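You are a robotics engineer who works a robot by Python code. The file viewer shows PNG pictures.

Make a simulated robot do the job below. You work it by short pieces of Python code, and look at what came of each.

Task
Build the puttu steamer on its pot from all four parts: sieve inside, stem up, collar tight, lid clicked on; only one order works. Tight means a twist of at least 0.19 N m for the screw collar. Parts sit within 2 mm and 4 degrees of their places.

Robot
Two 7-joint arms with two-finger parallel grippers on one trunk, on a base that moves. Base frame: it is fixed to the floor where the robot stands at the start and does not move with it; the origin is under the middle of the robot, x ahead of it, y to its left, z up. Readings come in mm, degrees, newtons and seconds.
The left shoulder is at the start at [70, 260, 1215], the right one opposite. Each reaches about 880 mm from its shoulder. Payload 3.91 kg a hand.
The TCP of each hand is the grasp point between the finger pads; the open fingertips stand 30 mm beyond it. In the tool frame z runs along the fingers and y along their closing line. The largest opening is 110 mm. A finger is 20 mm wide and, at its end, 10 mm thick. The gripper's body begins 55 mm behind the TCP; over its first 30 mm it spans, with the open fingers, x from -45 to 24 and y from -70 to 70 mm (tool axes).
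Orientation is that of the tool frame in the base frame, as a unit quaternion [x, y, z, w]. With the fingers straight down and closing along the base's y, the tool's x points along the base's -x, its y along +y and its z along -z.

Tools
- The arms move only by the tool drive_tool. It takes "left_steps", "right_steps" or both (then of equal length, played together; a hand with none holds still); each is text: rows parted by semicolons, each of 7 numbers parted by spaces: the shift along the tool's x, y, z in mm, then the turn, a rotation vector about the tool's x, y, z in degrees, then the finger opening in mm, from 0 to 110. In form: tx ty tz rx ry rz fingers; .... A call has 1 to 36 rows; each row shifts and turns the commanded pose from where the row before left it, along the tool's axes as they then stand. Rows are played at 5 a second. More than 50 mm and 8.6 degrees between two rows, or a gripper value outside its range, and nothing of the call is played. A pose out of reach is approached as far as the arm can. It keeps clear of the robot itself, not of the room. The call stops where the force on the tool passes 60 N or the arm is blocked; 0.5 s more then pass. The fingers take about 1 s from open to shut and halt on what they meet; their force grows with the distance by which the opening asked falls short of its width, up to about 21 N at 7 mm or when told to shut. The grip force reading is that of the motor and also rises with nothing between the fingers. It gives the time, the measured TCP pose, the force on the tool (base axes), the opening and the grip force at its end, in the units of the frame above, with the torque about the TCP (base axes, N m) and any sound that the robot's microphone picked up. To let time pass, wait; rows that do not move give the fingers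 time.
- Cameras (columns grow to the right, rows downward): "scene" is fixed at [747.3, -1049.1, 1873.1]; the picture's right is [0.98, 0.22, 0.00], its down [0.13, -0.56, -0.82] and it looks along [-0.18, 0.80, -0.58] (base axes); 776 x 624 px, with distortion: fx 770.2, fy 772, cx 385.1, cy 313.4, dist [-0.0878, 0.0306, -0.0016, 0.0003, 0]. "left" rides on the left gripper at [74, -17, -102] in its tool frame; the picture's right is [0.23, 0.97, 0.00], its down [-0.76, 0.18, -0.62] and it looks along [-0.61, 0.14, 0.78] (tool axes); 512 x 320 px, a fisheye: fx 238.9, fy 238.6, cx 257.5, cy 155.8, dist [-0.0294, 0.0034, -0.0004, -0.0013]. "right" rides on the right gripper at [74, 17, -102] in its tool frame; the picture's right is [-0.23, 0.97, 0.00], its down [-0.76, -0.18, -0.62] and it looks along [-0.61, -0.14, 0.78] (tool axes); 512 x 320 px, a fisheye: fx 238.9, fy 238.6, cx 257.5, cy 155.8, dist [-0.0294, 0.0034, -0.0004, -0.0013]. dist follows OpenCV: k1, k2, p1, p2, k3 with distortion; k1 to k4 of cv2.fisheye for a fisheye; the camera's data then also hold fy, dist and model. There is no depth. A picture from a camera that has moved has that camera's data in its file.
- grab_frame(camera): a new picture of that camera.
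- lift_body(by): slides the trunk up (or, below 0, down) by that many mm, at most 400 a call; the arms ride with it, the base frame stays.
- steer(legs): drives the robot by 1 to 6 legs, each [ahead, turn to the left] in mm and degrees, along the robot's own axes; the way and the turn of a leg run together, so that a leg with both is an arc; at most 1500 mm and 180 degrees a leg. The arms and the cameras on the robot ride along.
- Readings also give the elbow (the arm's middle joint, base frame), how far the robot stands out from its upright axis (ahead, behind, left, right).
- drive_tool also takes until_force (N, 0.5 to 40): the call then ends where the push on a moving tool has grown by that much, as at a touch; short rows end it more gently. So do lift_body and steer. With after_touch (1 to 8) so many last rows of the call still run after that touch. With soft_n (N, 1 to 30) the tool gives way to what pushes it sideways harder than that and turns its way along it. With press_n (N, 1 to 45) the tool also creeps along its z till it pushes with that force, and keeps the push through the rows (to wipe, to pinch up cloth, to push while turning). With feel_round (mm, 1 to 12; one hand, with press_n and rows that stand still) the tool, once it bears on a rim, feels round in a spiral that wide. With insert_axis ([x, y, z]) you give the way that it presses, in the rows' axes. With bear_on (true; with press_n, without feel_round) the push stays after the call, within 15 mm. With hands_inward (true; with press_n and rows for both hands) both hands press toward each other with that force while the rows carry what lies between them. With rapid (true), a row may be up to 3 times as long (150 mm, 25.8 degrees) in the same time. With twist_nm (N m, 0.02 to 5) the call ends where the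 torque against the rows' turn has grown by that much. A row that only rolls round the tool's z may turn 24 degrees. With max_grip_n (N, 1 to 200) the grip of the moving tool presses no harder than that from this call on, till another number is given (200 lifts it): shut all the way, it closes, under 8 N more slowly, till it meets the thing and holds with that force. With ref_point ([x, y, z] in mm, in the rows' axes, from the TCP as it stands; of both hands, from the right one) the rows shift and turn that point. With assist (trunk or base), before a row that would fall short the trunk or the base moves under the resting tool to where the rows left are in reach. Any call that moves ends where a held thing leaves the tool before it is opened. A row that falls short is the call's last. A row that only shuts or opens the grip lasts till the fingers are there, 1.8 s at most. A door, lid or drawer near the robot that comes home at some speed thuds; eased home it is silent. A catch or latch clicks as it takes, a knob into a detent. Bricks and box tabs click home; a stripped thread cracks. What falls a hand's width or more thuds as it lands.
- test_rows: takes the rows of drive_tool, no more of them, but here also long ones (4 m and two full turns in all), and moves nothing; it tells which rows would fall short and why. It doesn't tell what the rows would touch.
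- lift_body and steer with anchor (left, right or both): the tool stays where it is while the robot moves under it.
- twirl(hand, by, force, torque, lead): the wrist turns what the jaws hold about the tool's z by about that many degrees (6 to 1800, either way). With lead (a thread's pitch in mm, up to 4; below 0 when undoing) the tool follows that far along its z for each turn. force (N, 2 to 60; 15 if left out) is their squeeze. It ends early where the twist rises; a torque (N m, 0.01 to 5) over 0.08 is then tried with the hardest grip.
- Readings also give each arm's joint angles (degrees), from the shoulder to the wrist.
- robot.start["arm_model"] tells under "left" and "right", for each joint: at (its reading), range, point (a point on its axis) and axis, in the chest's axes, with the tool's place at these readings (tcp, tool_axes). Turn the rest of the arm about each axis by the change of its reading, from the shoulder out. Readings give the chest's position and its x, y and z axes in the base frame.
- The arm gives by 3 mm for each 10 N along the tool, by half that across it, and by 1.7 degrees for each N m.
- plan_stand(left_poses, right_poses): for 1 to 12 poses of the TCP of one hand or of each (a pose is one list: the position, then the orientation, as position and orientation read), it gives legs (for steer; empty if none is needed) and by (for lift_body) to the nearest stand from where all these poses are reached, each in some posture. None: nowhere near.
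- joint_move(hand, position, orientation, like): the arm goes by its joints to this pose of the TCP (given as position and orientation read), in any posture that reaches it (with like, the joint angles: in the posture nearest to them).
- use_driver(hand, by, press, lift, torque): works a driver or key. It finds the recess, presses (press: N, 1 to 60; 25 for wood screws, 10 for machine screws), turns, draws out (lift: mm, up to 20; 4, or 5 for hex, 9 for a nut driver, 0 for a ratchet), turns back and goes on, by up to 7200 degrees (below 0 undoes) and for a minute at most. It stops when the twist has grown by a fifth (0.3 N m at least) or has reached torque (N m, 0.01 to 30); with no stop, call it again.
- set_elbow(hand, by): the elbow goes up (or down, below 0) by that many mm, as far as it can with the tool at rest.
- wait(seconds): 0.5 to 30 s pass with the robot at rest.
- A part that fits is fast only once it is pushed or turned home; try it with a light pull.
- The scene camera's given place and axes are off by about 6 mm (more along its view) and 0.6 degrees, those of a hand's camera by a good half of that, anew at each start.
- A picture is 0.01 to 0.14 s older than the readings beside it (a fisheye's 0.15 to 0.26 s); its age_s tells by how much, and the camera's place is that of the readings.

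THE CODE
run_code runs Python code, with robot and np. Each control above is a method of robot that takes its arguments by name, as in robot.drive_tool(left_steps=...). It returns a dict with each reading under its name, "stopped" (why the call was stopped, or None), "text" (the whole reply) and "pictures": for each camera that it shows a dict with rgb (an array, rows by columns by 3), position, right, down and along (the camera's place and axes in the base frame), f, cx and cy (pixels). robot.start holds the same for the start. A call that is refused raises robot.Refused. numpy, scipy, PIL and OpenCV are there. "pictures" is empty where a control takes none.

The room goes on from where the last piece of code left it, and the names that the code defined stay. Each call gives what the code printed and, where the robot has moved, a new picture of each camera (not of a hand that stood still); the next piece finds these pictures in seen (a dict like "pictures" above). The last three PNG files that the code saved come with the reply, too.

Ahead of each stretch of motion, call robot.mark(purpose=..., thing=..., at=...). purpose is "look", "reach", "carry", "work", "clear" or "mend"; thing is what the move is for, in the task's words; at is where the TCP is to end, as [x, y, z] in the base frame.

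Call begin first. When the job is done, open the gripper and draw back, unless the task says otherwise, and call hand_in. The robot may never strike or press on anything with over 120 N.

Request:
begin()

```text
The code runs in /workdir/runs/start0.
time: 0.0
left_position: [561.3, 292.7, 1150.2]
left_orientation: [0.0, 1.0, 0.0, 0.0]
left_contact_force: [0.5, 0.2, 0.2]
left_moment: [0.01, 0.0, 0.01]
left_grip_width: 110.0
left_grip_force: 0.0
left_joint angles: [127.2, 29.1, -118.8, 86.5, -83.6, 32.4, 141.0]
left_elbow: [354.2, 417.9, 1409.2]
right_position: [400.4, -479.1, 1184.2]
right_orientation: [0.0, 1.0, 0.0, 0.0]
right_contact_force: [0.9, 0.7, -0.2]
right_moment: [-0.04, -0.01, 0.02]
right_grip_width: 110.0
right_grip_force: 0.1
right_joint angles: [-12.3, 133.1, 18.1, 111.6, -73.0, 38.9, 129.4]
right_elbow: [153.7, -530.1, 1469.1]
trunk travel left (down, up): [-725.0, 215.0]
robot x, y, heading: [1.4, 2.5, -0.2]
stands out: [615.0, 284.0, 503.0, 613.0]
chest position: [0.8, -0.3, 1215.3]
chest axes: [[1.0, 0.0, -0.0002], [0.0, 1.0, 0.0001], [0.0002, -0.0001, 1.0]]
at 0 s; pictures: scene, right, left
```

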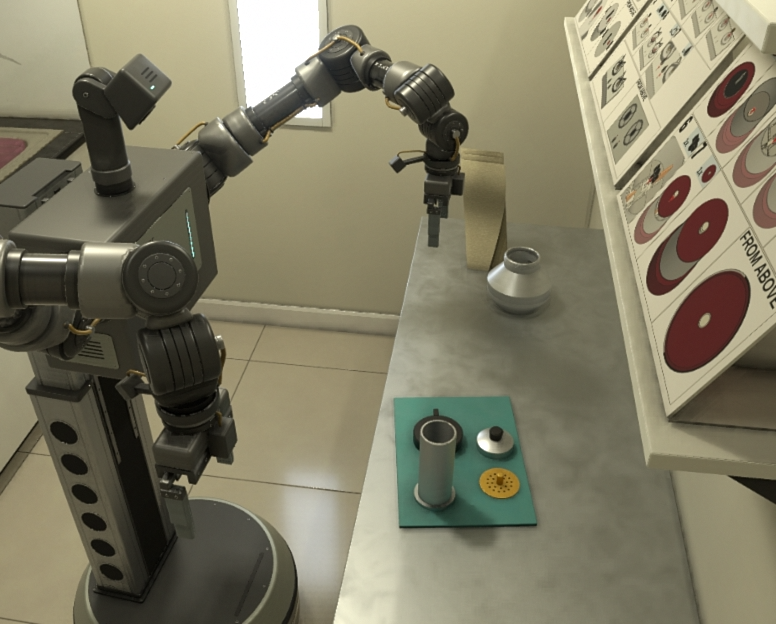

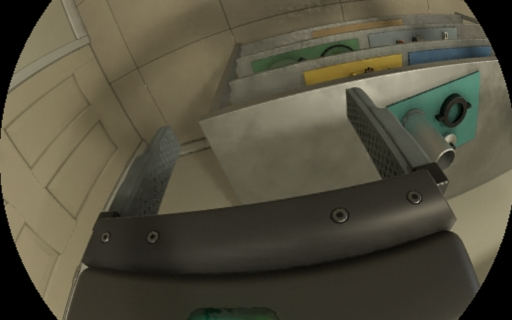

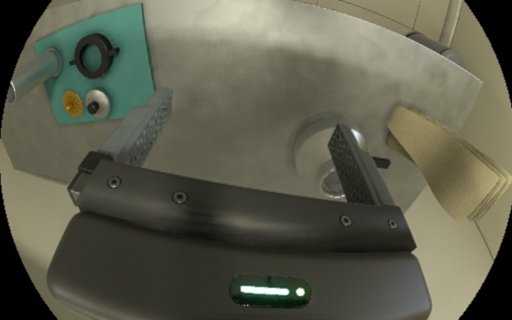

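```python
import cv2, os, json
from PIL import Image
print(robot.start.keys())
P=robot.start['pictures']
for k,v in P.items():
    print(k,{a:(b if a!='rgb' else b.shape) for a,b in v.items()})
print(robot.start['arm_model'])
def crop(p,x0,y0,x1,y1,s,name):
    im=p['rgb'][y0:y1,x0:x1]
    im=cv2.resize(im,None,fx=s,fy=s,interpolation=cv2.INTER_CUBIC)
    Image.fromarray(im).save(name)
crop(P['scene'],380,380,560,540,6,'a.png')
crop(P['scene'],440,130,600,330,5,'b.png')
crop(P['scene'],550,0,776,440,3,'c.png')
```

```text
dict_keys(['stopped', 'text', 'time', 'left_position', 'left_orientation', 'left_contact_force', 'left_moment', 'left_grip_width', 'left_grip_force', 'left_joint angles', 'left_elbow', 'right_position', 'right_orientation', 'right_contact_force', 'right_moment', 'right_grip_width', 'right_grip_force', 'right_joint angles', 'right_elbow', 'trunk travel left (down, up)', 'robot x, y, heading', 'stands out', 'chest position', 'chest axes', 'pictures', 'arm_model'])
scene {'position': array([  747.3, -1049.1,  1873.1]), 'right': array([0.9751, 0.2217, 0.    ]), 'down': array([ 0.1284, -0.5646, -0.8153]), 'along': array([-0.1808,  0.7951, -0.579 ]), 'f': 770.2, 'cx': 385.1, 'cy': 313.4, 'fy': 772.0, 'dist': array([-0.0878,  0.0306, -0.0016,  0.0003,  0.    ]), 'model': 'radial', 'age_s': 0.104, 'rgb': (624, 776, 3)}
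right {'position': array([ 326.7, -460.4, 1286.7]), 'right': array([2.279e-01, 9.736e-01, 8.000e-04]), 'down': array([ 0.7614, -0.1787,  0.623 ]), 'along': array([ 0.6068, -0.1414, -0.7822]), 'f': 238.9, 'cx': 257.5, 'cy': 155.8, 'fy': 238.6, 'dist': array([-0.0294,  0.0034, -0.0004, -0.0013]), 'model': 'fisheye', 'age_s': 0.211, 'rgb': (320, 512, 3)}
left {'position': array([ 487.6,  275.4, 1252.5]), 'right': array([-2.286e-01,  9.735e-01, -6.000e-04]), 'down': array([0.7613, 0.1791, 0.6232]), 'along': array([ 0.6068,  0.142 , -0.7821]), 'f': 238.9, 'cx': 257.5, 'cy': 155.8, 'fy': 238.6, 'dist': array([-0.0294,  0.0034, -0.0004, -0.0013]), 'model': 'fisheye', 'age_s': 0.221, 'rgb': (320, 512, 3)}
{'left': {'at': [127.22, 29.1, -118.77, 86.54, -83.65, 32.35, 141.0], 'range': [[-66.0, 170.0], [-23.0, 147.0], [-147.0, 147.0], [2.0, 144.0], [-84.0, 84.0], [-115.0, 115.0], [-172.0, 172.0]], 'point': [[69.8, 187.9, 0.1], [69.8, 260.2, 0.1], [148.8, 315.5, 60.1], [352.6, 420.6, 196.2], [528.8, 266.4, 191.2], [561.1, 292.5, 125.7], [561.1, 292.5, 70.7]], 'axis': [[0.0, -1.0, 0.0001], [-0.605, 0.0001, 0.7962], [-0.6957, -0.4864, -0.5286], [0.3439, 0.4205, -0.8396], [-0.6564, -0.5317, -0.5352], [-0.6293, 0.7771, -0.0003], [-0.0003, 0.0002, 1.0]], 'slides': [False, False, False, False, False, False, False], 'tcp': [561.1, 292.5, -64.3], 'tool_axes': [[-1.0, 0.0, -0.0003], [0.0, 1.0, -0.0002], [0.0003, -0.0002, -1.0]]}, 'right': {'at': [-12.32, 133.06, 18.14, 111.56, -73.04, 38.87, 129.43], 'range': [[-66.0, 170.0], [-23.0, 147.0], [-147.0, 147.0], [2.0, 144.0], [-84.0, 84.0], [-115.0, 115.0], [-172.0, 172.0]], 'point': [[69.8, -187.7, 0.1], [69.8, -260.1, 0.1], [86.3, -343.0, 75.8], [155.2, -529.9, 253.2], [369.0, -440.4, 220.0], [399.9, -478.0, 159.6], [399.9, -478.0, 104.6]], 'axis':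 [[0.0, -1.0, 0.0001], [-0.977, 0.0, 0.2132], [0.1456, -0.7306, 0.6671], [-0.1561, 0.6489, 0.7447], [0.4943, -0.6014, 0.6277], [0.7724, 0.6351, 0.0002], [0.0003, -0.0001, -1.0]], 'slides': [False, False, False, False, False, False, False], 'tcp': [399.9, -478.0, -30.4], 'tool_axes': [[-1.0, 0.0, -0.0003], [0.0, 1.0, -0.0001], [0.0003, -0.0001, -1.0]]}}
at 0 s; pictures: a.png, b.png, c.png
```

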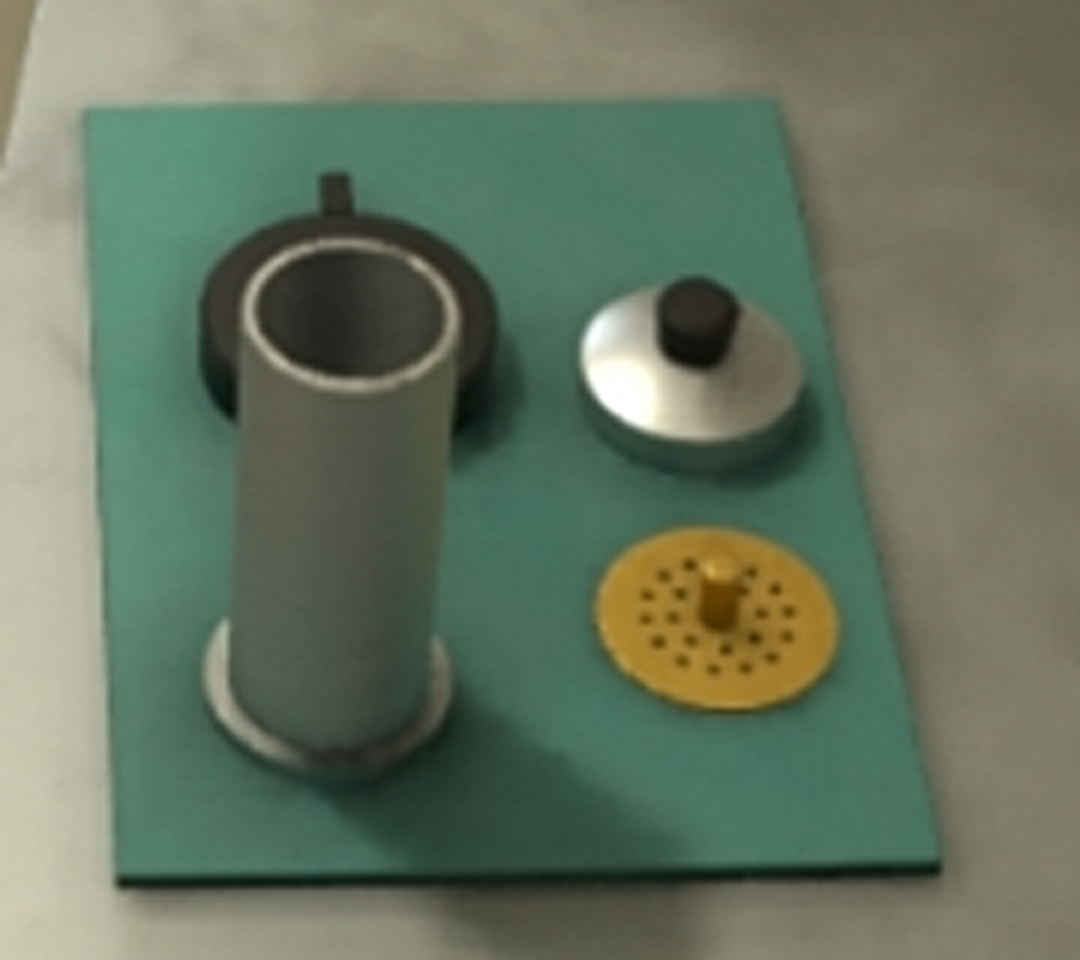

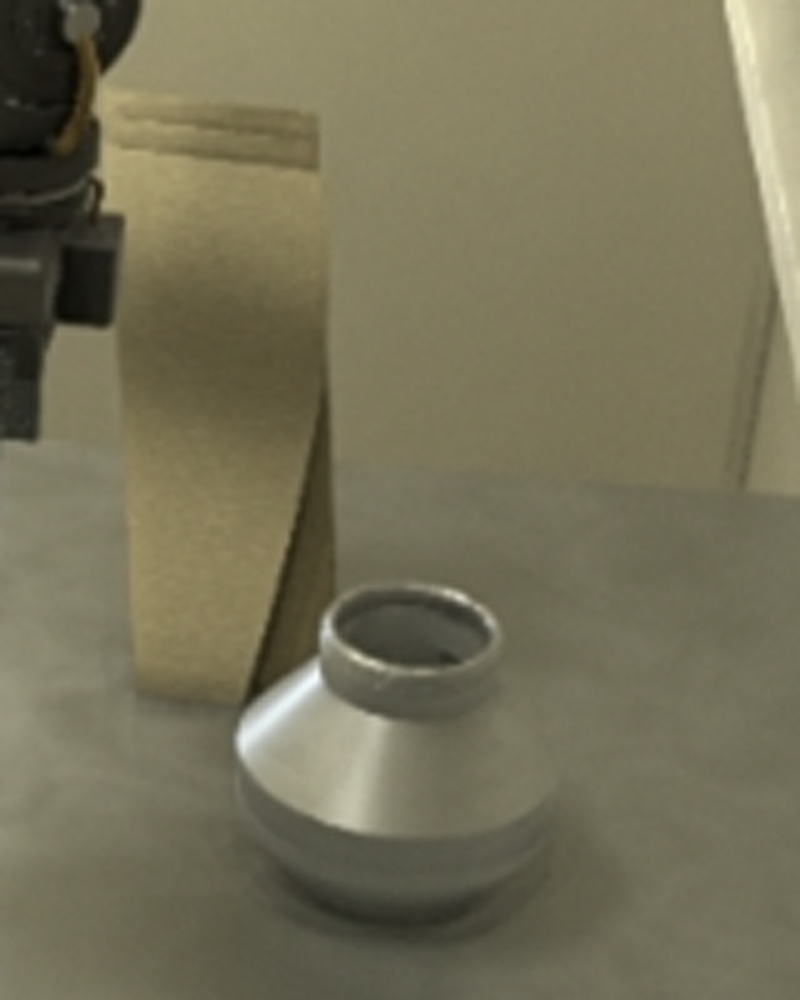

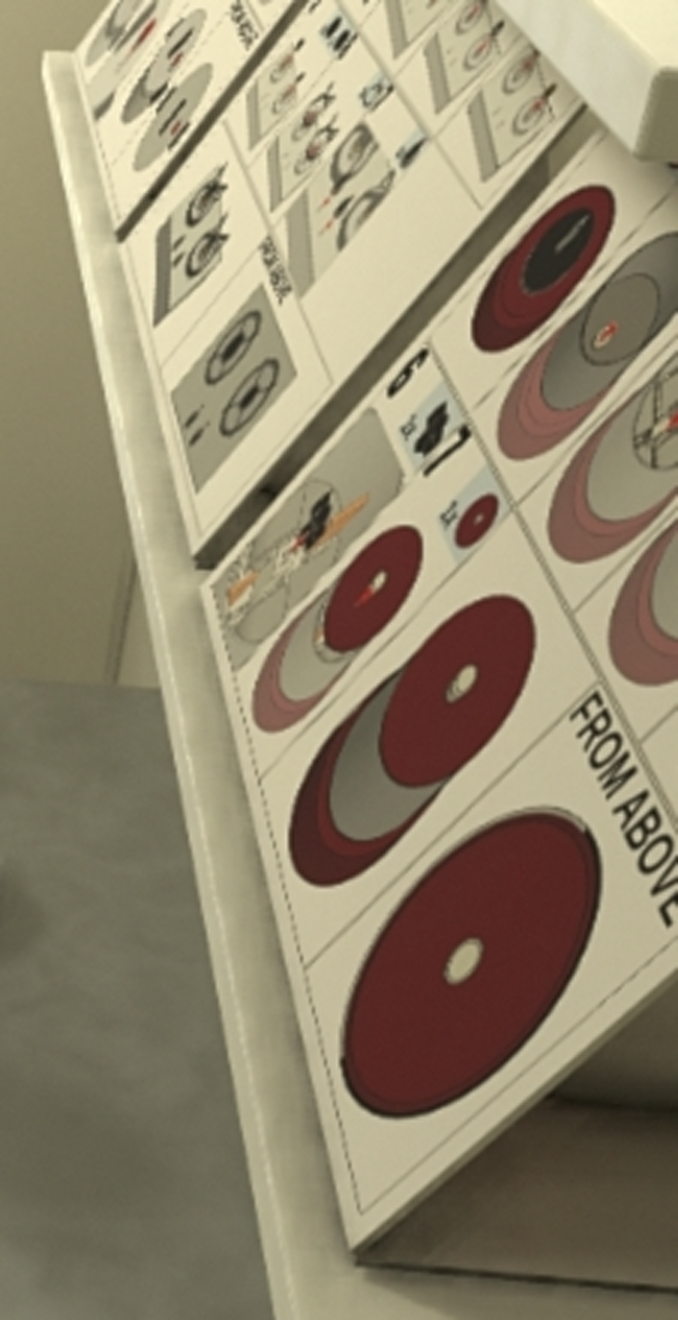

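```python
crop(P['left'],0,0,180,150,6,'a.png')
crop(P['left'],270,80,420,220,6,'b.png')
crop(P['right'],370,50,512,200,6,'c.png')

from scipy.spatial.transform import Rotation as Rot
from scipy.optimize import least_squares
def camR(p): return np.array([p['right'],p['down'],p['along']],float)
def proj(p,X):
    X=np.atleast_2d(np.array(X,float))
    c=(X-p['position'])@camR(p).T
    d=p['dist']
    if p['model']=='fisheye':
        r=np.hypot(c[:,0],c[:,1]); th=np.arctan2(r,c[:,2])
        td=th*(1+d[0]*th**2+d[1]*th**4+d[2]*th**6+d[3]*th**8)
        s=td/np.maximum(r,1e-9)
        return np.c_[p['f']*c[:,0]*s+p['cx'],p['fy']*c[:,1]*s+p['cy']]
    x=c[:,0]/c[:,2];y=c[:,1]/c[:,2];r2=x*x+y*y
    k=1+d[0]*r2+d[1]*r2**2+d[4]*r2**3
    xd=x*k+2*d[2]*x*y+d[3]*(r2+2*x*x); yd=y*k+d[2]*(r2+2*y*y)+2*d[3]*x*y
    return np.c_[p['f']*xd+p['cx'],p['fy']*yd+p['cy']]
def ray(p,uv):
    uv=np.atleast_2d(np.array(uv,float))
    xd=(uv[:,0]-p['cx'])/p['f'];yd=(uv[:,1]-p['cy'])/p['fy'];d=p['dist']
    if p['model']=='fisheye':
        td=np.hypot(xd,yd);th=td.copy()
        for i in range(20):
            th=td/(1+d[0]*th**2+d[1]*th**4+d[2]*th**6+d[3]*th**8)
        s=np.sin(th)/np.maximum(td,1e-9)
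        c=np.c_[xd*s,yd*s,np.cos(th)]
    else:
        x=xd.copy();y=yd.copy()
        for i in range(20):
            r2=x*x+y*y;k=1+d[0]*r2+d[1]*r2**2+d[4]*r2**3
            x=(xd-2*d[2]*x*y-d[3]*(r2+2*x*x))/k; y=(yd-d[2]*(r2+2*y*y)-2*d[3]*x*y)/k
        c=np.c_[x,y,np.ones_like(x)];c/=np.linalg.norm(c,axis=1)[:,None]
    return c@camR(p)
def onz(p,uv,z):
    r=ray(p,uv);t=(z-p['position'][2])/r[:,2]
    return p['position']+r*t[:,None]
def tri(lst):
    A=np.zeros((3,3));b=np.zeros(3)
    for p,uv in lst:
        r=ray(p,uv)[0];M=np.eye(3)-np.outer(r,r);A+=M;b+=M@p['position']
    X=np.linalg.solve(A,b)
    return X,[np.round(proj(p,X)[0]-uv,1) for p,uv in lst]
```

```text
at 0 s; pictures: a.png, b.png, c.png
```

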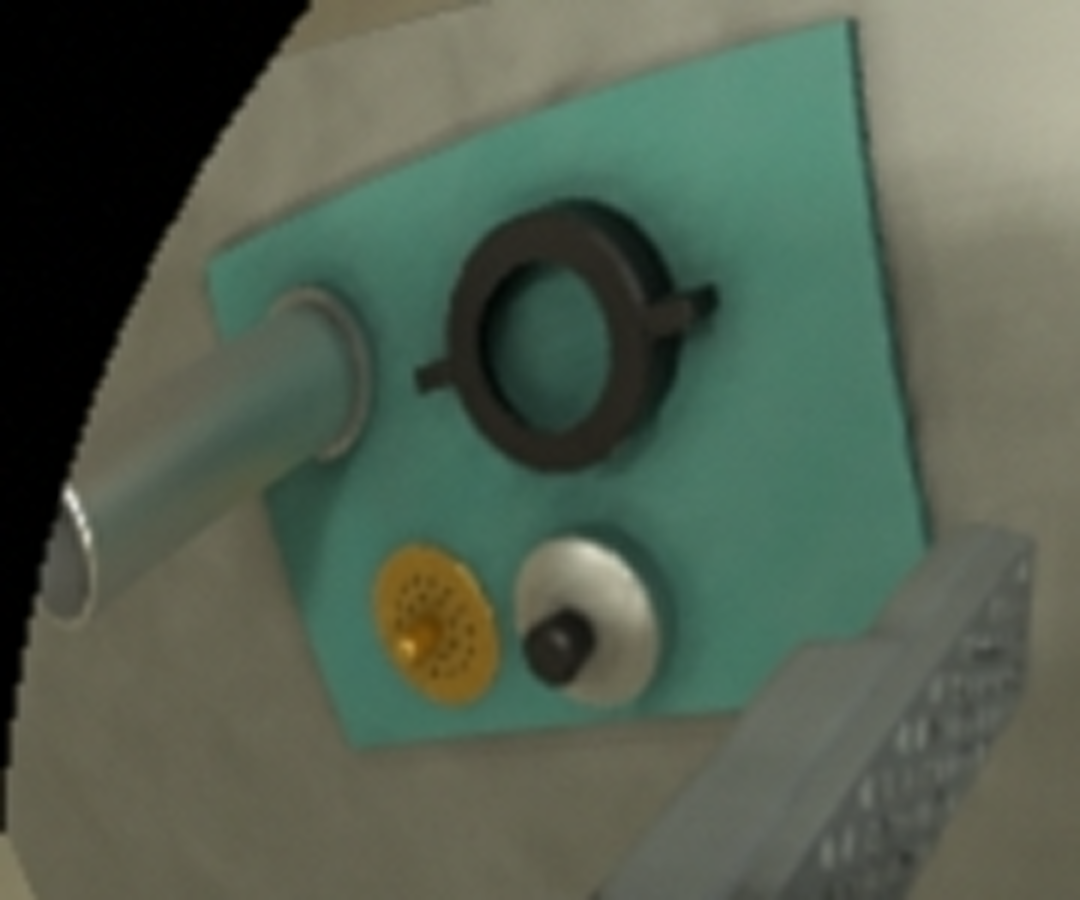

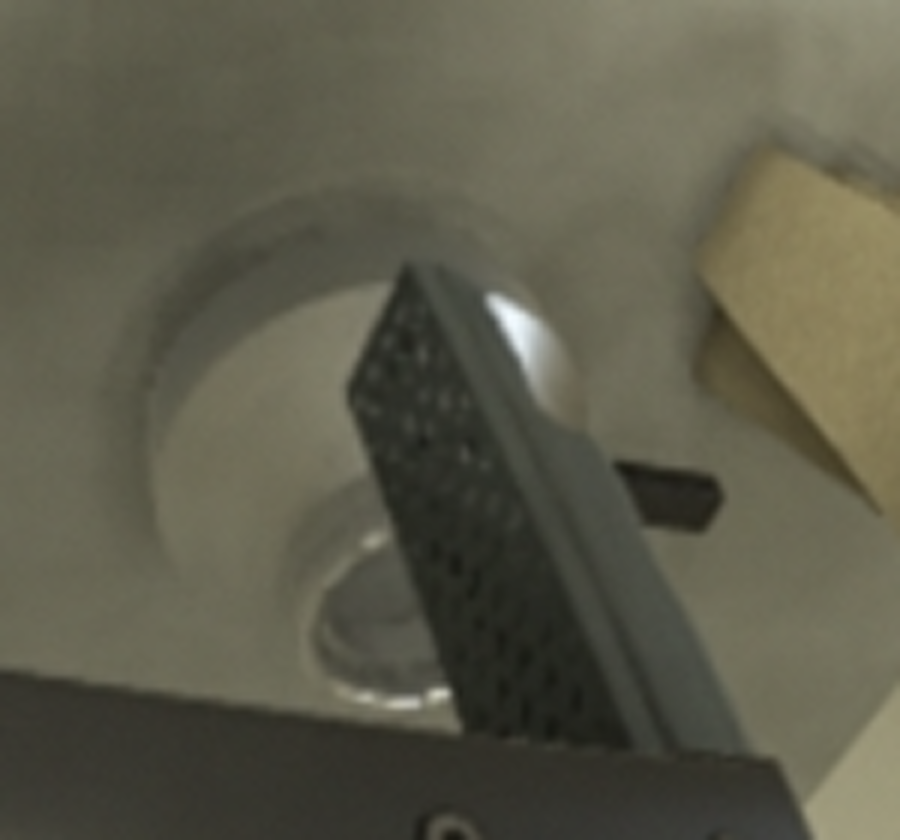

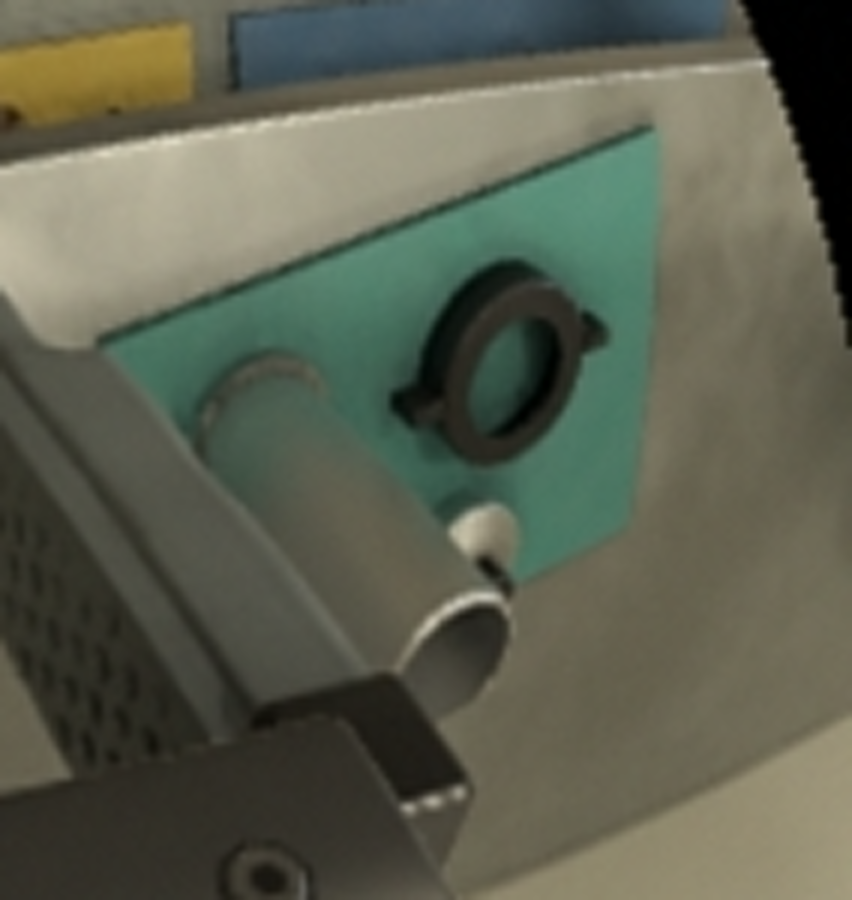

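```python
S,L,Rr=P['scene'],P['left'],P['right']
def cs(x,y,x0,y0,s): return np.array([x0+(x+.5)/s-.5,y0+(y+.5)/s-.5])
s_=lambda x,y:cs(x,y,380,380,6)
l_=lambda x,y:cs(x,y,0,0,6)
r_=lambda x,y:cs(x,y,370,50,6)
print('mat far-left (near robot, +y)',tri([(S,s_(84,108)),(L,l_(848,18)),(Rr,r_(655,128))]))
print('mat near robot, -y',tri([(S,s_(117,875)),(L,l_(207,262)),(Rr,r_(100,345))]))
print('mat far,-y',tri([(S,s_(941,862)),(L,l_(355,750))]))
print('mat far,+y',tri([(S,s_(776,99)),(Rr,r_(632,525))]))
print('sieve stem top',tri([(S,s_(720,565)),(L,l_(408,648))]))
print('sieve ctr',tri([(S,s_(718,617)),(L,l_(437,624))]))
print('knob top',tri([(S,s_(699,305)),(L,l_(553,655))]))
print('tube top',tri([(S,s_(351,314)),(Rr,r_(455,655)),(L,l_(62,555))]))
print('collar top',tri([(S,s_(349,322)),(Rr,r_(508,372)),(L,l_(547,345))]))
print('collar wing +y',tri([(S,s_(335,176)),(Rr,r_(590,325)),(L,l_(690,310))]))
print('pot neck',tri([(S,cs(412,630,440,130,5)),(L,cs(405,620,270,80,6))]))
```

```text
mat far-left (near robot, +y) (array([514.77990363,  78.7114765 , 855.35366301]), [array([ 3.3, -1.9]), array([-0.7, -2.2]), array([-1.1, -1.1])])
mat near robot, -y (array([ 590.22273795, -229.57775795,  852.53901465]), [array([ 3.2, -1.6]), array([-0.4, -1. ]), array([-1.1, -1.1])])
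mat far,-y (array([ 811.82130888, -176.43637259,  851.0820075 ]), [array([ 2.1, -0.8]), array([-0.3, -1.4])])
mat far,+y (array([731.89257251, 122.44482486, 865.14842697]), [array([-0.1, -2.5]), array([-1.3, -0.4])])
sieve stem top (array([ 739.39997507, -101.80780701,  875.40306128]), [array([ 1.8, -0.6]), array([-0.2, -1.4])])
sieve ctr (array([ 740.69672944, -102.68509617,  854.4798598 ]), [array([ 1.7, -0.6]), array([-0.2, -1.3])])
knob top (array([722.2095959 , -12.02112508, 891.42786117]), [array([ 1.8, -0.7]), array([-0.3, -1.7])])
tube top (array([ 636.78104553, -148.47757905, 1002.21963368]), [array([ 3.9, -2.3]), array([-1.2, -1.4]), array([-1. , -2.1])])
collar top (array([618.75548384, -19.10693987, 872.22379545]), [array([ 3. , -1.9]), array([-0.9, -1. ]), array([-0.7, -1.6])])
collar wing +y (array([603.82285948,  40.01769248, 872.21330084]), [array([2.7, 0.1]), array([ 0.3, -0.2]), array([-0.5, -2.3])])
pot neck (array([720.23187454, 465.09638002, 981.80222394]), [array([ 0.8, -1. ]), array([-0.4, -1.7])])
at 0 s; pictures: none, as the robot has not moved
```

```python
for uv in [(420,218),(335,624),(604,231),(697,624),(660,480)]:
    print(uv,onz(S,uv,848).round())
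for uv in [(565,20),(648,462),(670,415),(590,75),(615,190)]:
    r=ray(S,uv)[0]
    print(uv,[(z,onz(S,uv,z)[0,:2].round()) for z in (1200,1300,1400,1500)])
print('bag',onz(S,(467,268),848).round(),onz(S,(490,271),848).round(),onz(L,cs(770,145,270,80,6),848).round(),onz(L,cs(695,268,270,80,6),848).round(),onz(L,cs(695,380,270,80,6),848).round())
print('bag top',tri([(S,(503,153)),(L,(470,220))]))
im=cv2.resize(S['rgb'],None,fx=2,fy=2,interpolation=cv2.INTER_CUBIC);Image.fromarray(im).save('a.png')
im=cv2.resize(L['rgb'],None,fx=3,fy=3,interpolation=cv2.INTER_CUBIC);Image.fromarray(im).save('b.png')
im=cv2.resize(Rr['rgb'],None,fx=3,fy=3,interpolation=cv2.INTER_CUBIC);Image.fromarray(im).save('c.png')
```

```text
(420, 218) [[420. 827. 848.]]
(335, 624) [[ 531. -432.  848.]]
(604, 231) [[924. 868. 848.]]
(697, 624) [[1059. -318.  848.]]
(660, 480) [[1019.  -33.  848.]]
(565, 20) [(1200, array([ 750., 1661.])), (1300, array([ 749., 1259.])), (1400, array([749., 856.])), (1500, array([749., 453.]))]
(648, 462) [(1200, array([ 913., -355.])), (1300, array([ 888., -458.])), (1400, array([ 864., -561.])), (1500, array([ 839., -664.]))]
(670, 415) [(1200, array([ 945., -264.])), (1300, array([ 915., -380.])), (1400, array([ 886., -497.])), (1500, array([ 857., -614.]))]
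(590, 75) [(1200, array([ 834., 1092.])), (1300, array([821., 774.])), (1400, array([808., 456.])), (1500, array([795., 138.]))]
(615, 190) [(1200, array([886., 384.])), (1300, array([865., 171.])), (1400, array([845., -42.])), (1500, array([ 824., -255.]))]
bag [[584. 595. 848.]] [[642. 594. 848.]] [[597. 605. 848.]] [[652. 600. 848.]] [[696. 628. 848.]]
bag top (array([ 643.9673254 ,  674.45300375, 1121.54009454]), [array([0.3, 3. ]), array([2.8, 2.2])])
at 0 s; pictures: a.png, b.png, c.png
```

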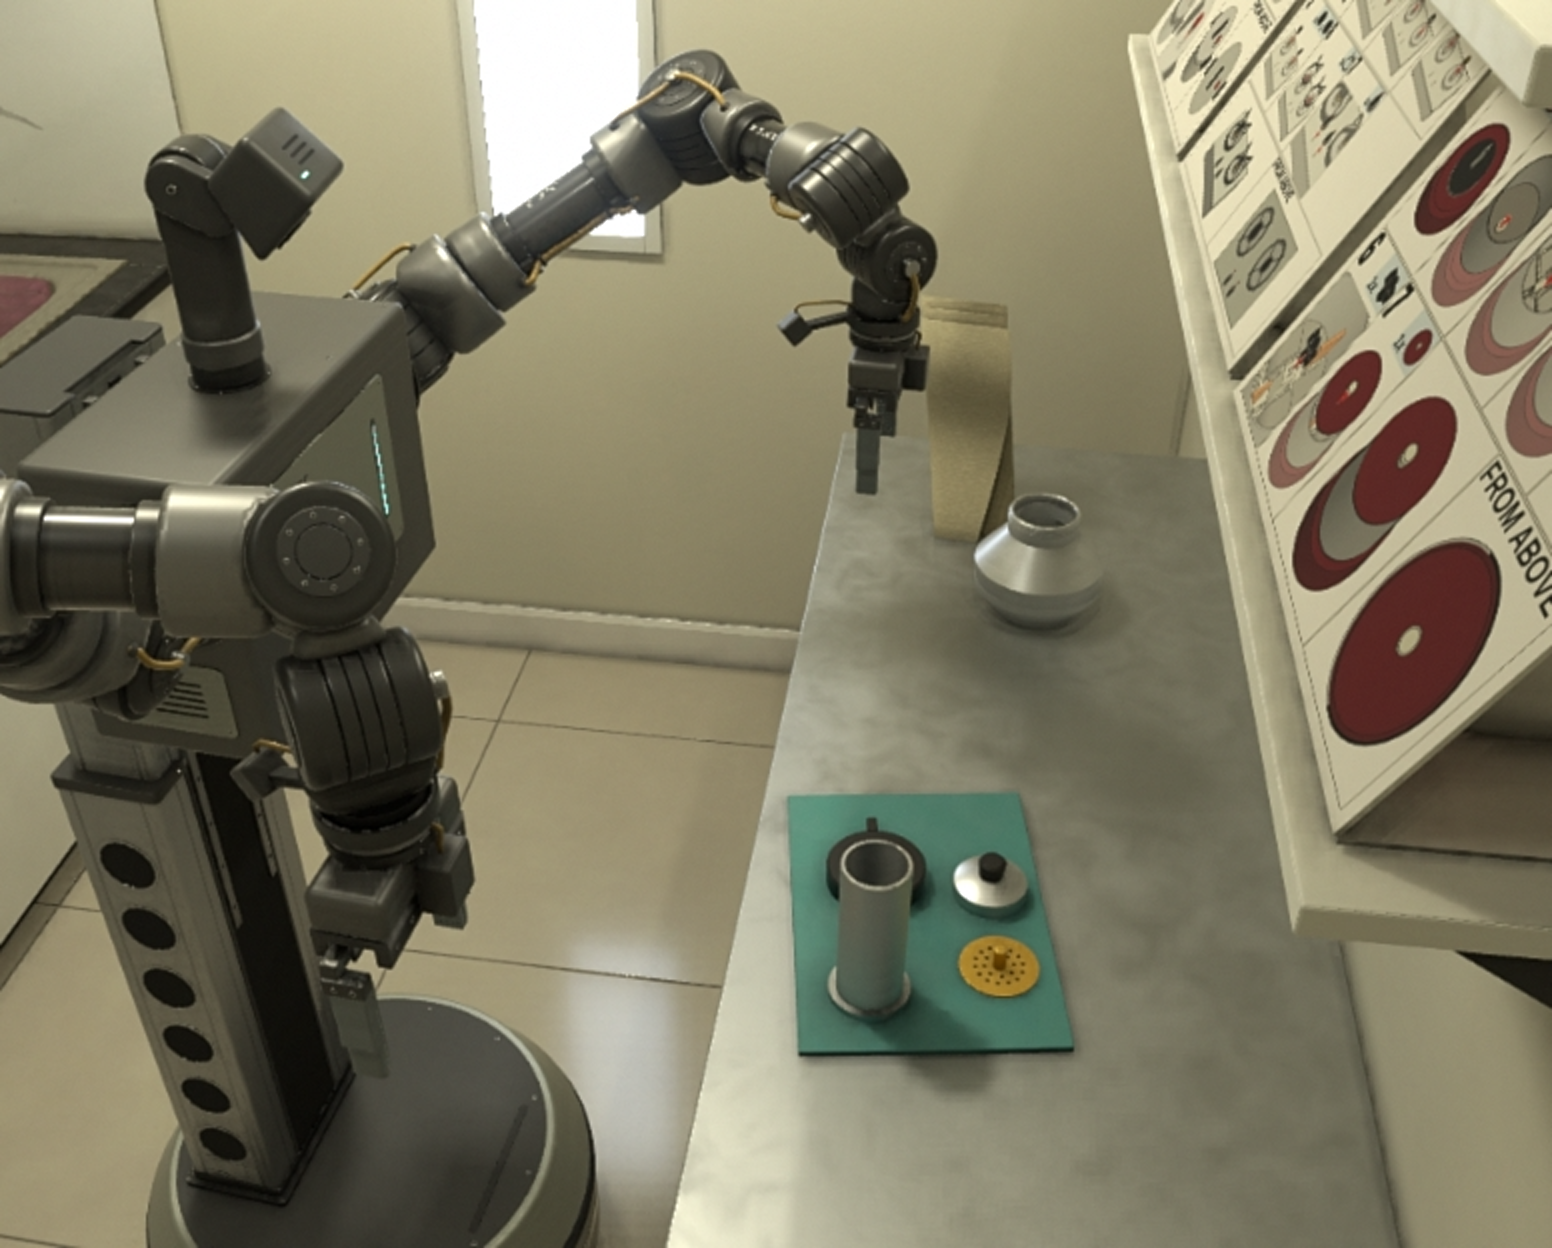

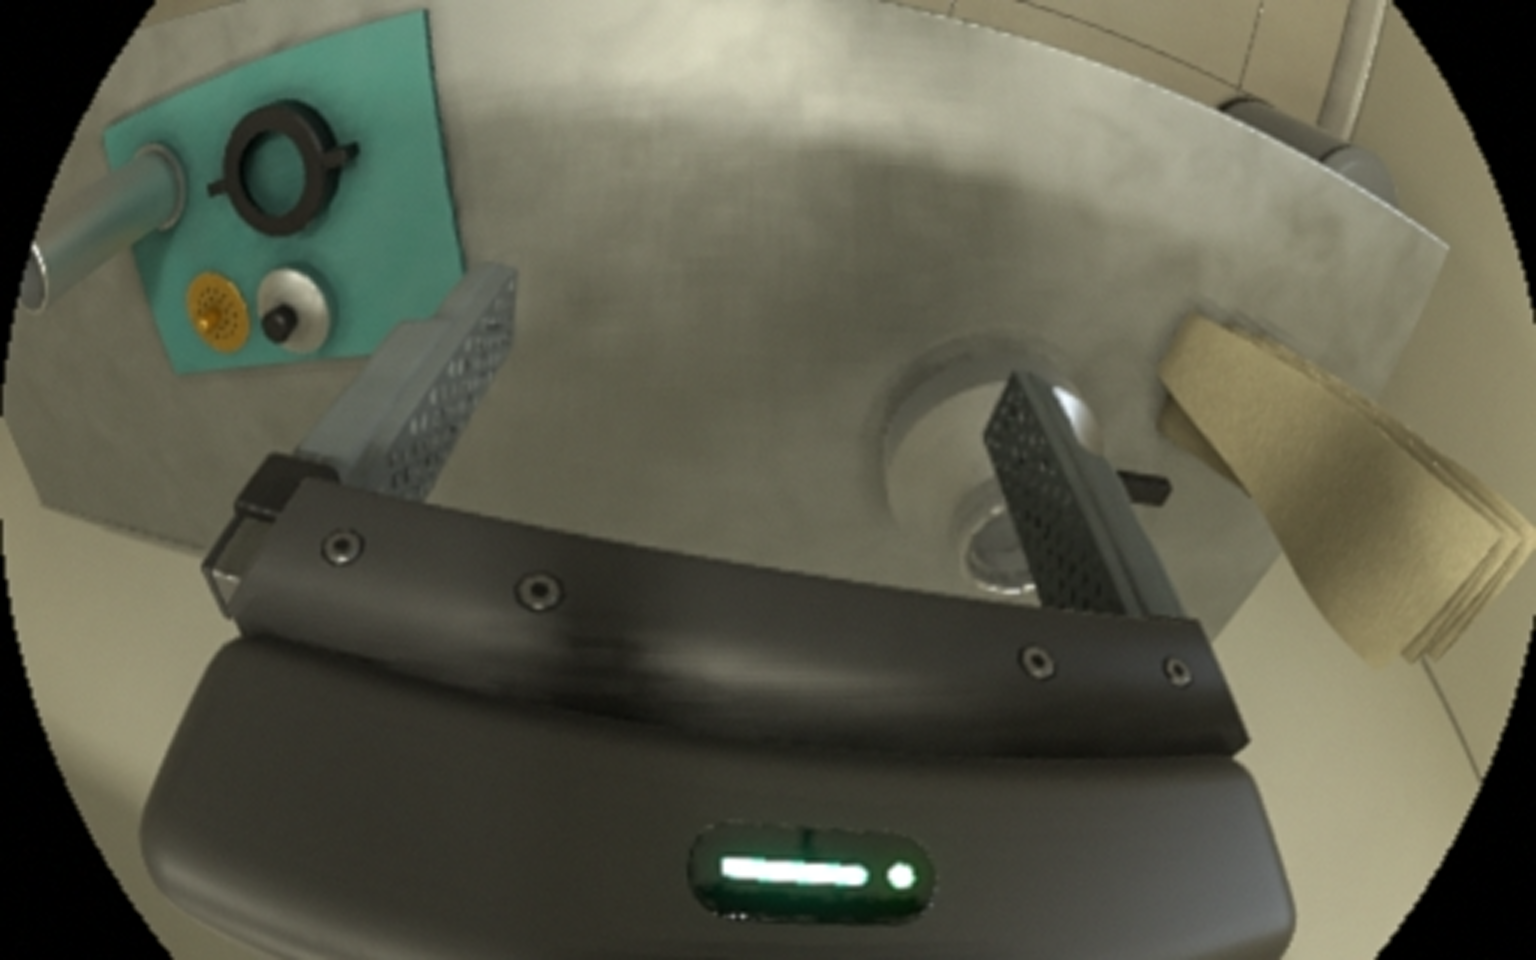

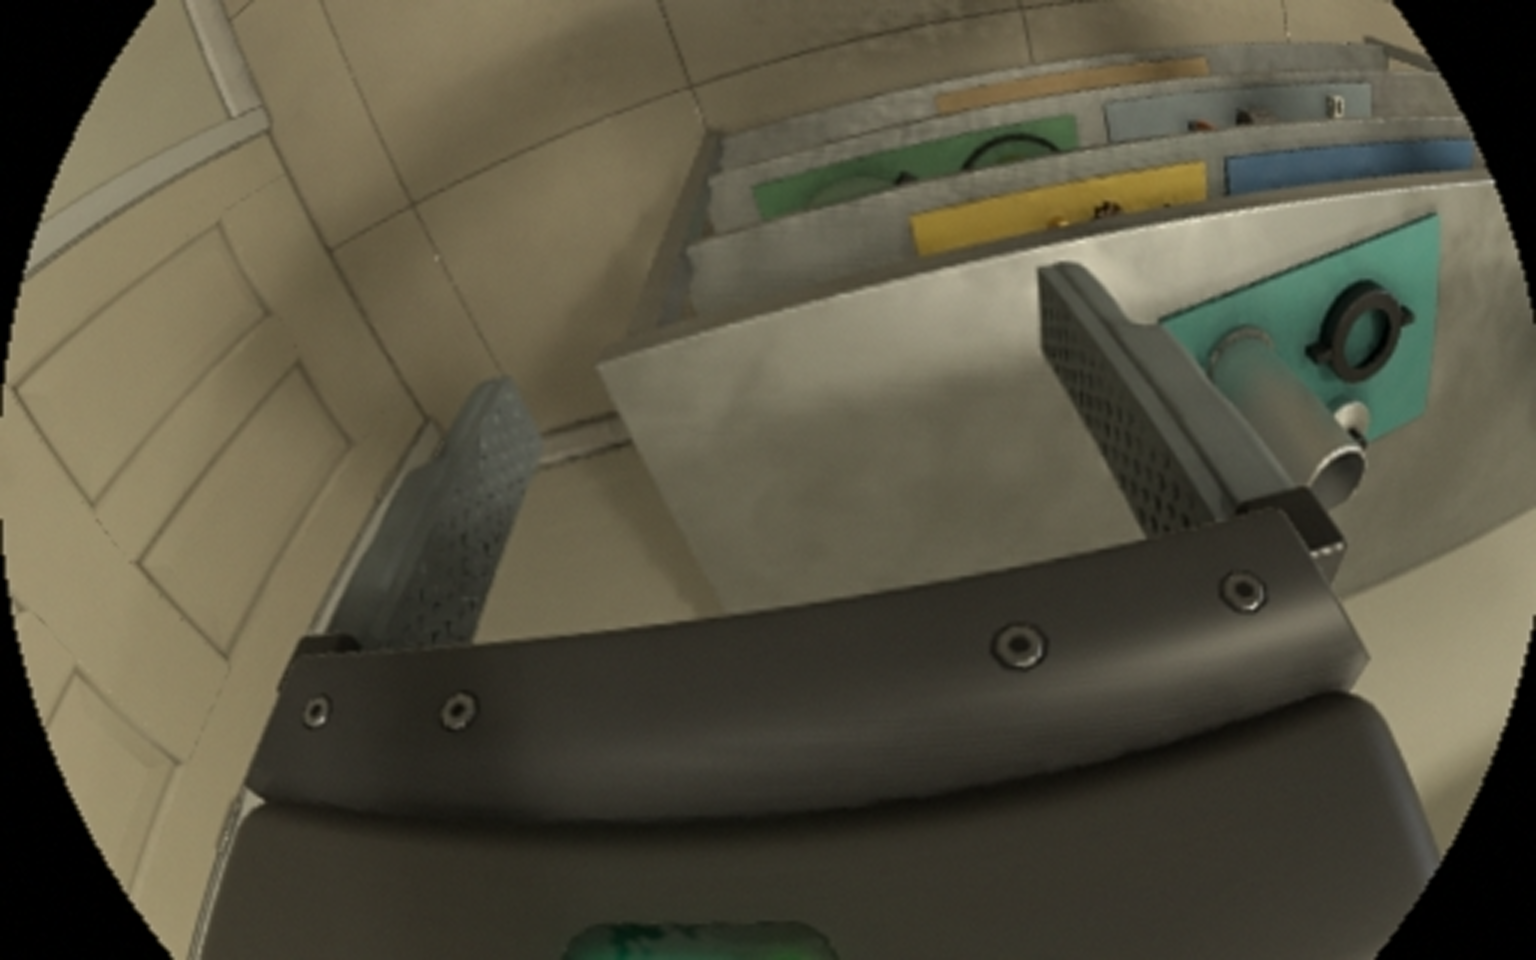

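```python
print('table corner',onz(Rr,(598/3,367/3),848).round(), onz(Rr,(725/3,610/3),848).round(), onz(L,(1448/3,246/3),848).round(),onz(L,(42/3,505/3),848).round())
for uv in [(1000,250),(1300,200),(1490,182)]: print('edgeR',onz(Rr,np.array(uv)/3,848).round())
for uv in [(900,5),(1100,55),(1300,150)]: print('edgeL',onz(L,np.array(uv)/3,848).round())
print('far wall',onz(S,(300,327),0).round(),onz(S,(390,336),0).round())
for z in (50,150,250,300):
    print(z,[onz(S,uv,z)[0,:2].round() for uv in [(298,590),(285,560),(200,497),(73,600)]])
# circle fits: sizes
def circ(c,r,n=90):
    a=np.linspace(0,2*np.pi,n,endpoint=False)
    return np.c_[c[0]+r*np.cos(a),c[1]+r*np.sin(a),np.full(n,c[2])]
def width(p,a,b,z): 
    X=onz(p,[a,b],z);return np.linalg.norm(X[0]-X[1]).round(1),X.mean(0).round(1)
print('sieve',width(S,s_(596,612),s_(840,622),854))
print('flange',width(S,s_(202,675),s_(455,683),858))
print('tube top',width(S,s_(241,312),s_(461,316),1002))
print('collar',width(S,s_(199,322),s_(499,325),872))
print('lid',width(S,s_(580,355),s_(804,368),868))
b_=lambda x,y:cs(x,y,440,130,5)
print('neck',width(S,b_(321,628),b_(503,636),980))
print('body',width(S,b_(236,750),b_(556,772),910))
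print('handle',[onz(L,cs(x,y,270,80,6),z)[0].round() for z in (900,930) for x,y in [(615,465),(715,478),(700,532),(650,525)]])
```

```text
table corner [[ 548. -641.  848.]] [[ 825. -623.  848.]] [[438. 850. 848.]] [[1088. -589.  848.]]
edgeR [[ 521. -349.  848.]]
edgeR [[506. -92. 848.]]
edgeR [[489. 187. 848.]]
edgeL [[477. 343. 848.]]
edgeL [[462. 463. 848.]]
edgeL [[452. 633. 848.]]
far wall [[-157. 1352.    0.]] [[ 217. 1374.    0.]]
50 [array([235., 127.]), array([168., 213.]), array([-162.,  375.]), array([-354.,  -51.])]
150 [array([263.,  62.]), array([200., 144.]), array([-113.,  297.]), array([-293., -106.])]
250 [array([291.,  -2.]), array([232.,  75.]), array([-63., 219.]), array([-233., -161.])]
300 [array([305., -34.]), array([248.,  40.]), array([-38., 179.]), array([-203., -188.])]
sieve (np.float64(71.3), array([ 737.9, -104.1,  854. ]))
flange (np.float64(72.6), array([ 631.1, -155.7,  858. ]))
tube top (np.float64(59.0), array([ 631.4, -154.7, 1002. ]))
collar (np.float64(92.3), array([614.2, -25.5, 872. ]))
lid (np.float64(68.4), array([719.1, -14.8, 868. ]))
neck (np.float64(81.4), array([718.7, 461.7, 980. ]))
body (np.float64(146.4), array([718.2, 463.4, 910. ]))
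handle [array([710., 571., 900.]), array([706., 617., 900.]), array([730., 626., 900.]), array([732., 601., 900.]), array([691., 546., 930.]), array([687., 588., 930.]), array([709., 596., 930.]), array([711., 574., 930.])]
at 0 s; pictures: none, as the robot has not moved
```

```python
AM=robot.start['arm_model']
def fk(hand,q):
    m=AM[hand];T=np.eye(3);t=np.zeros(3);pts=[];axs=[]
    for i in range(7):
        p=np.array(m['point'][i]);a=np.array(m['axis'][i]);a=a/np.linalg.norm(a)
        pts.append(T@p+t);axs.append(T@a)
        Ri=Rot.from_rotvec(a*np.radians(q[i]-m['at'][i])).as_matrix()
        t=T@(p-Ri@p)+t;T=T@Ri
    return T@np.array(m['tcp'])+t, T@np.array(m['tool_axes']).T, np.array(pts),np.array(axs)
def Rz(d): return Rot.from_euler('z',d,degrees=True).as_matrix()
def ori(head,pitch):
    # head: heading the fingers point toward; pitch: below horizontal (90 = straight down). tool x = camera side (up/back)
    h=np.radians(head);a=np.radians(pitch)
    z=np.array([np.cos(h)*np.cos(a),np.sin(h)*np.cos(a),-np.sin(a)])
    x=np.array([np.cos(h)*np.sin(a),np.sin(h)*np.sin(a),np.cos(a)])
    return np.c_[x,np.cross(z,x),z]
print(ori(180,90).round(2)); print(ori(0,90).round(2)); print(ori(0,30).round(2))
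def ik(hand,pos,R,stand,q0,iters=60):
    bx,by,hd,cz=stand
    B=Rz(hd);p=B.T@(np.array(pos,float)-[bx,by,cz]);Rt=B.T@R
    rg=np.array(AM[hand]['range']);q=np.array(q0,float)
    for it in range(iters):
        t,T,pts,axs=fk(hand,q)
        e=np.r_[p-t,Rot.from_matrix(Rt@T.T).as_rotvec()*200]
        if np.linalg.norm(e)<0.3:break
        J=np.r_[np.cross(axs,t-pts).T,axs.T*200]
        w=np.ones(7)
        for k in range(2):
            Jw=J*w
            dq=np.degrees(w*(Jw.T@np.linalg.solve(Jw@Jw.T+100*np.eye(6),e)))
            bad=((q<=rg[:,0]+1.01)&(dq<0))|((q>=rg[:,1]-1.01)&(dq>0))
            if not bad.any():break
            w[bad]=0
        dq*=min(1,15/max(abs(dq).max(),1e-9))
        q=np.clip(q+dq,rg[:,0]+1,rg[:,1]-1)
    return q,np.linalg.norm(e),(pts@B.T+[bx,by,cz])
print(fk('right',AM['right']['at'])[:2])
```

```text
[[-1.  0. -0.]
 [ 0.  1.  0.]
 [ 0.  0. -1.]]
[[ 1.  0.  0.]
 [ 0. -1.  0.]
 [ 0.  0. -1.]]
[[ 0.5   0.    0.87]
 [ 0.   -1.    0.  ]
 [ 0.87  0.   -0.5 ]]
(array([ 399.9, -478. ,  -30.4]), array([[-1.e+00,  0.e+00,  3.e-04],
       [ 0.e+00,  1.e+00, -1.e-04],
       [-3.e-04, -1.e-04, -1.e+00]]))
at 0 s; pictures: none, as the robot has not moved
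```

```python
import time
POT=np.array([719,463.])
def tcp_for(G,R,gx,gz): return np.array(G,float)-R@np.array([gx,0,gz])
def keyposes(hs=(85,-5)):
    K=[]
    K.append(('sieve',[740,-103,886],ori(0,85)))
    K.append(('sieveP',[*POT,1003],ori(45,85)))
    K.append(('tube',[633,-152,950],ori(10,35)))
    K.append(('tubeP',[*POT,1075],ori(45,35)))
    R=ori(58,32);K.append(('collar',tcp_for([616,-22,863],R,-3,23),R))
    R=ori(hs[0],32);K.append(('collarTop',tcp_for([*POT,1160],R,-3,23),R))
    for h in np.linspace(hs[0],hs[1],3):
        R=ori(h,32);K.append(('turn%d'%h,tcp_for([*POT,975],R,-3,23),R))
    K.append(('lid',[720,-14,900],ori(10,55)))
    K.append(('lidP',[*POT,1175],ori(45,55)))
    return K
rng=np.random.default_rng(0)
RG=np.array(AM['right']['range'])
def best(hand,pos,R,stand,n=6,seeds=()):
    rg=np.array(AM[hand]['range']);out=None
    for q0 in list(seeds)+[rng.uniform(rg[:,0]*.7+rg[:,1]*.3,rg[:,0]*.3+rg[:,1]*.7) for i in range(n)]:
        q,e,pts=ik(hand,pos,R,stand,q0,40)
        if e<1:
            m=np.minimum(q-rg[:,0],rg[:,1]-q).min()
            if pts[3][2]<950: m-=30
            if out is None or m>out[0]: out=(m,q,pts)
    return out
t0=time.time()
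for stand in [(150,300,0,1215),(150,250,15,1215),(150,200,25,1215),(140,330,10,1215),(140,400,0,1215),(160,150,35,1215)]:
    print(stand)
    for n,p,R in keyposes():
        o=best('right',p,R,stand,5)
        print('  ',n,None if o is None else (round(o[0]),o[1].round().astype(int).tolist(),o[2][3].round().astype(int).tolist()))
    if time.time()-t0>40:break
```

```text
(150, 300, 0, 1215)
   sieve (5, [107, -2, 142, 85, 39, 16, 5], [589, 34, 1303])
   sieveP None
   tube (19, [-15, 68, 11, 125, -38, -29, -96], [213, -312, 1073])
   tubeP (23, [86, 0, -79, 94, -56, -40, -59], [598, 69, 1196])
   collar (33, [6, 67, -22, 111, -38, 10, -130], [265, -304, 1061])
   collarTop (33, [102, 10, -89, 85, -34, 15, -86], [590, 6, 1292])
   turn85 (32, [82, 9, -94, 82, -27, 7, -102], [595, 9, 1163])
   turn40 (26, [68, 3, -77, 98, -43, -57, -77], [575, 53, 1081])
   turn-5 (7, [61, -16, -82, 83, 2, -103, -96], [533, 171, 1045])
   lid (25, [69, 54, -79, 112, -59, -36, -57], [451, -250, 1134])
   lidP (14, [112, -9, -86, 73, -70, -2, -49], [561, 129, 1356])
(150, 250, 15, 1215)
   sieve (5, [88, -5, 100, 97, 79, -9, 13], [650, 117, 1194])
   sieveP (2, [100, -16, -102, 43, -82, 14, -60], [589, 238, 1269])
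   tube (7, [51, 105, -103, 137, 21, -33, -101], [325, -359, 1254])
   tubeP (17, [87, 9, -78, 101, -67, -47, -44], [658, 85, 1201])
   collar (21, [-41, 60, 22, 123, -35, 4, -131], [278, -330, 1060])
   collarTop (29, [90, 21, -67, 94, -55, -2, -87], [664, 6, 1226])
   turn85 (47, [79, 24, -89, 94, -29, -6, -99], [657, -10, 1147])
   turn40 (29, [50, 6, -52, 105, -50, -74, -91], [581, 78, 986])
   turn-5 (3, [58, -8, -70, 87, -19, -112, -80], [571, 179, 1026])
   lid (7, [-59, 132, 13, 127, -15, -41, -35], [585, -189, 1321])
   lidP (4, [109, 2, -81, 81, -80, -10, -39], [625, 128, 1342])
(150, 200, 25, 1215)
   sieve (9, [-50, 138, -13, 113, -13, 2, -18], [642, -140, 1372])
   sieveP (10, [104, -8, -112, 54, -74, 21, -46], [616, 222, 1292])
   tube None
   tubeP (19, [97, 13, -92, 104, -65, -45, -28], [685, 99, 1261])
   collar (14, [6, 95, -82, 130, 34, -1, -130], [487, -349, 1221])
   collarTop (26, [88, 27, -64, 99, -58, -8, -82], [703, 7, 1218])
   turn85 (43, [67, 29, -69, 98, -41, -16, -103], [681, -11, 1090])
   turn40 (32, [43, 9, -46, 108, -29, -81, -112], [585, 77, 953])
   turn-5 None
   lid (10, [64, 75, -81, 134, -68, -49, -26], [580, -281, 1163])
   lidP (3, [110, 7, -84, 84, -81, -10, -33], [651, 129, 1350])
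(140, 330, 10, 1215)
   sieve (14, [92, 62, -108, 84, -70, 0, -57], [510, -194, 1214])
   sieveP (1, [99, -8, -98, 57, -83, 10, -59], [599, 234, 1271])
   tube (20, [-30, 117, -49, 124, 49, -21, -88], [405, -242, 1333])
   tubeP (27, [93, 16, -87, 108, -57, -41, -46], [633, 74, 1233])
   collar (32, [-11, 93, -40, 112, 8, 19, -121], [342, -283, 1208])
   collarTop None
   turn85 (29, [61, 22, -56, 93, -55, -7, -115], [594, 23, 1058])
   turn40 (29, [62, 16, -66, 110, -55, -63, -71], [596, 66, 1053])
   turn-5 (1, [72, -2, -102, 95, 47, -114, -117], [597, 192, 1092])
   lid (27, [52, 72, -63, 117, -56, -34, -62], [435, -239, 1140])
   lidP (30, [125, 7, -108, 94, -53, 5, -32], [568, 125, 1425])
(140, 400, 0, 1215)
   sieve (16, [93, 5, 113, 63, 68, 8, 20], [585, 81, 1221])
   sieveP None
   tube (35, [-17, 63, 26, 109, -48, -14, -108], [189, -203, 1053])
   tubeP (28, [85, 15, -78, 106, -56, -37, -60], [582, 70, 1192])
   collar (44, [38, 81, -69, 98, -17, 30, -128], [273, -229, 1153])
   collarTop (39, [111, 22, -108, 93, -17, 22, -81], [550, 24, 1338])
   turn85 (44, [75, 22, -79, 88, -40, 8, -113], [561, 26, 1125])
   turn40 (34, [67, 17, -74, 110, -45, -53, -77], [554, 56, 1078])
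   turn-5 (3, [45, -11, -48, 96, -67, -112, -64], [485, 238, 973])
   lid (40, [80, 65, -96, 104, -43, -23, -70], [395, -190, 1178])
   lidP (6, [106, 5, -76, 87, -78, -6, -51], [572, 134, 1327])
(160, 150, 35, 1215)
   sieve (6, [43, 88, -56, 120, -78, -12, -24], [616, -308, 1197])
   sieveP (1, [100, 0, -101, 56, -83, 10, -44], [657, 214, 1273])
   tube None
   tubeP (2, [91, 17, -81, 105, -82, -51, -20], [716, 124, 1223])
   collar (7, [-56, 29, 44, 137, -44, -4, -134], [278, -335, 1017])
   collarTop (37, [99, 37, -81, 106, -47, -10, -71], [742, -5, 1269])
   turn85 (41, [69, 37, -74, 103, -36, -21, -96], [730, -14, 1107])
   turn40 (29, [44, 15, -52, 110, -8, -86, -121], [632, 70, 961])
   turn-5 None
   lid (2, [-55, 118, 8, 142, -34, -59, -14], [693, -199, 1294])
   lidP (2, [113, 12, -90, 88, -82, -9, -24], [678, 133, 1364])
at 0 s; pictures: none, as the robot has not moved
```

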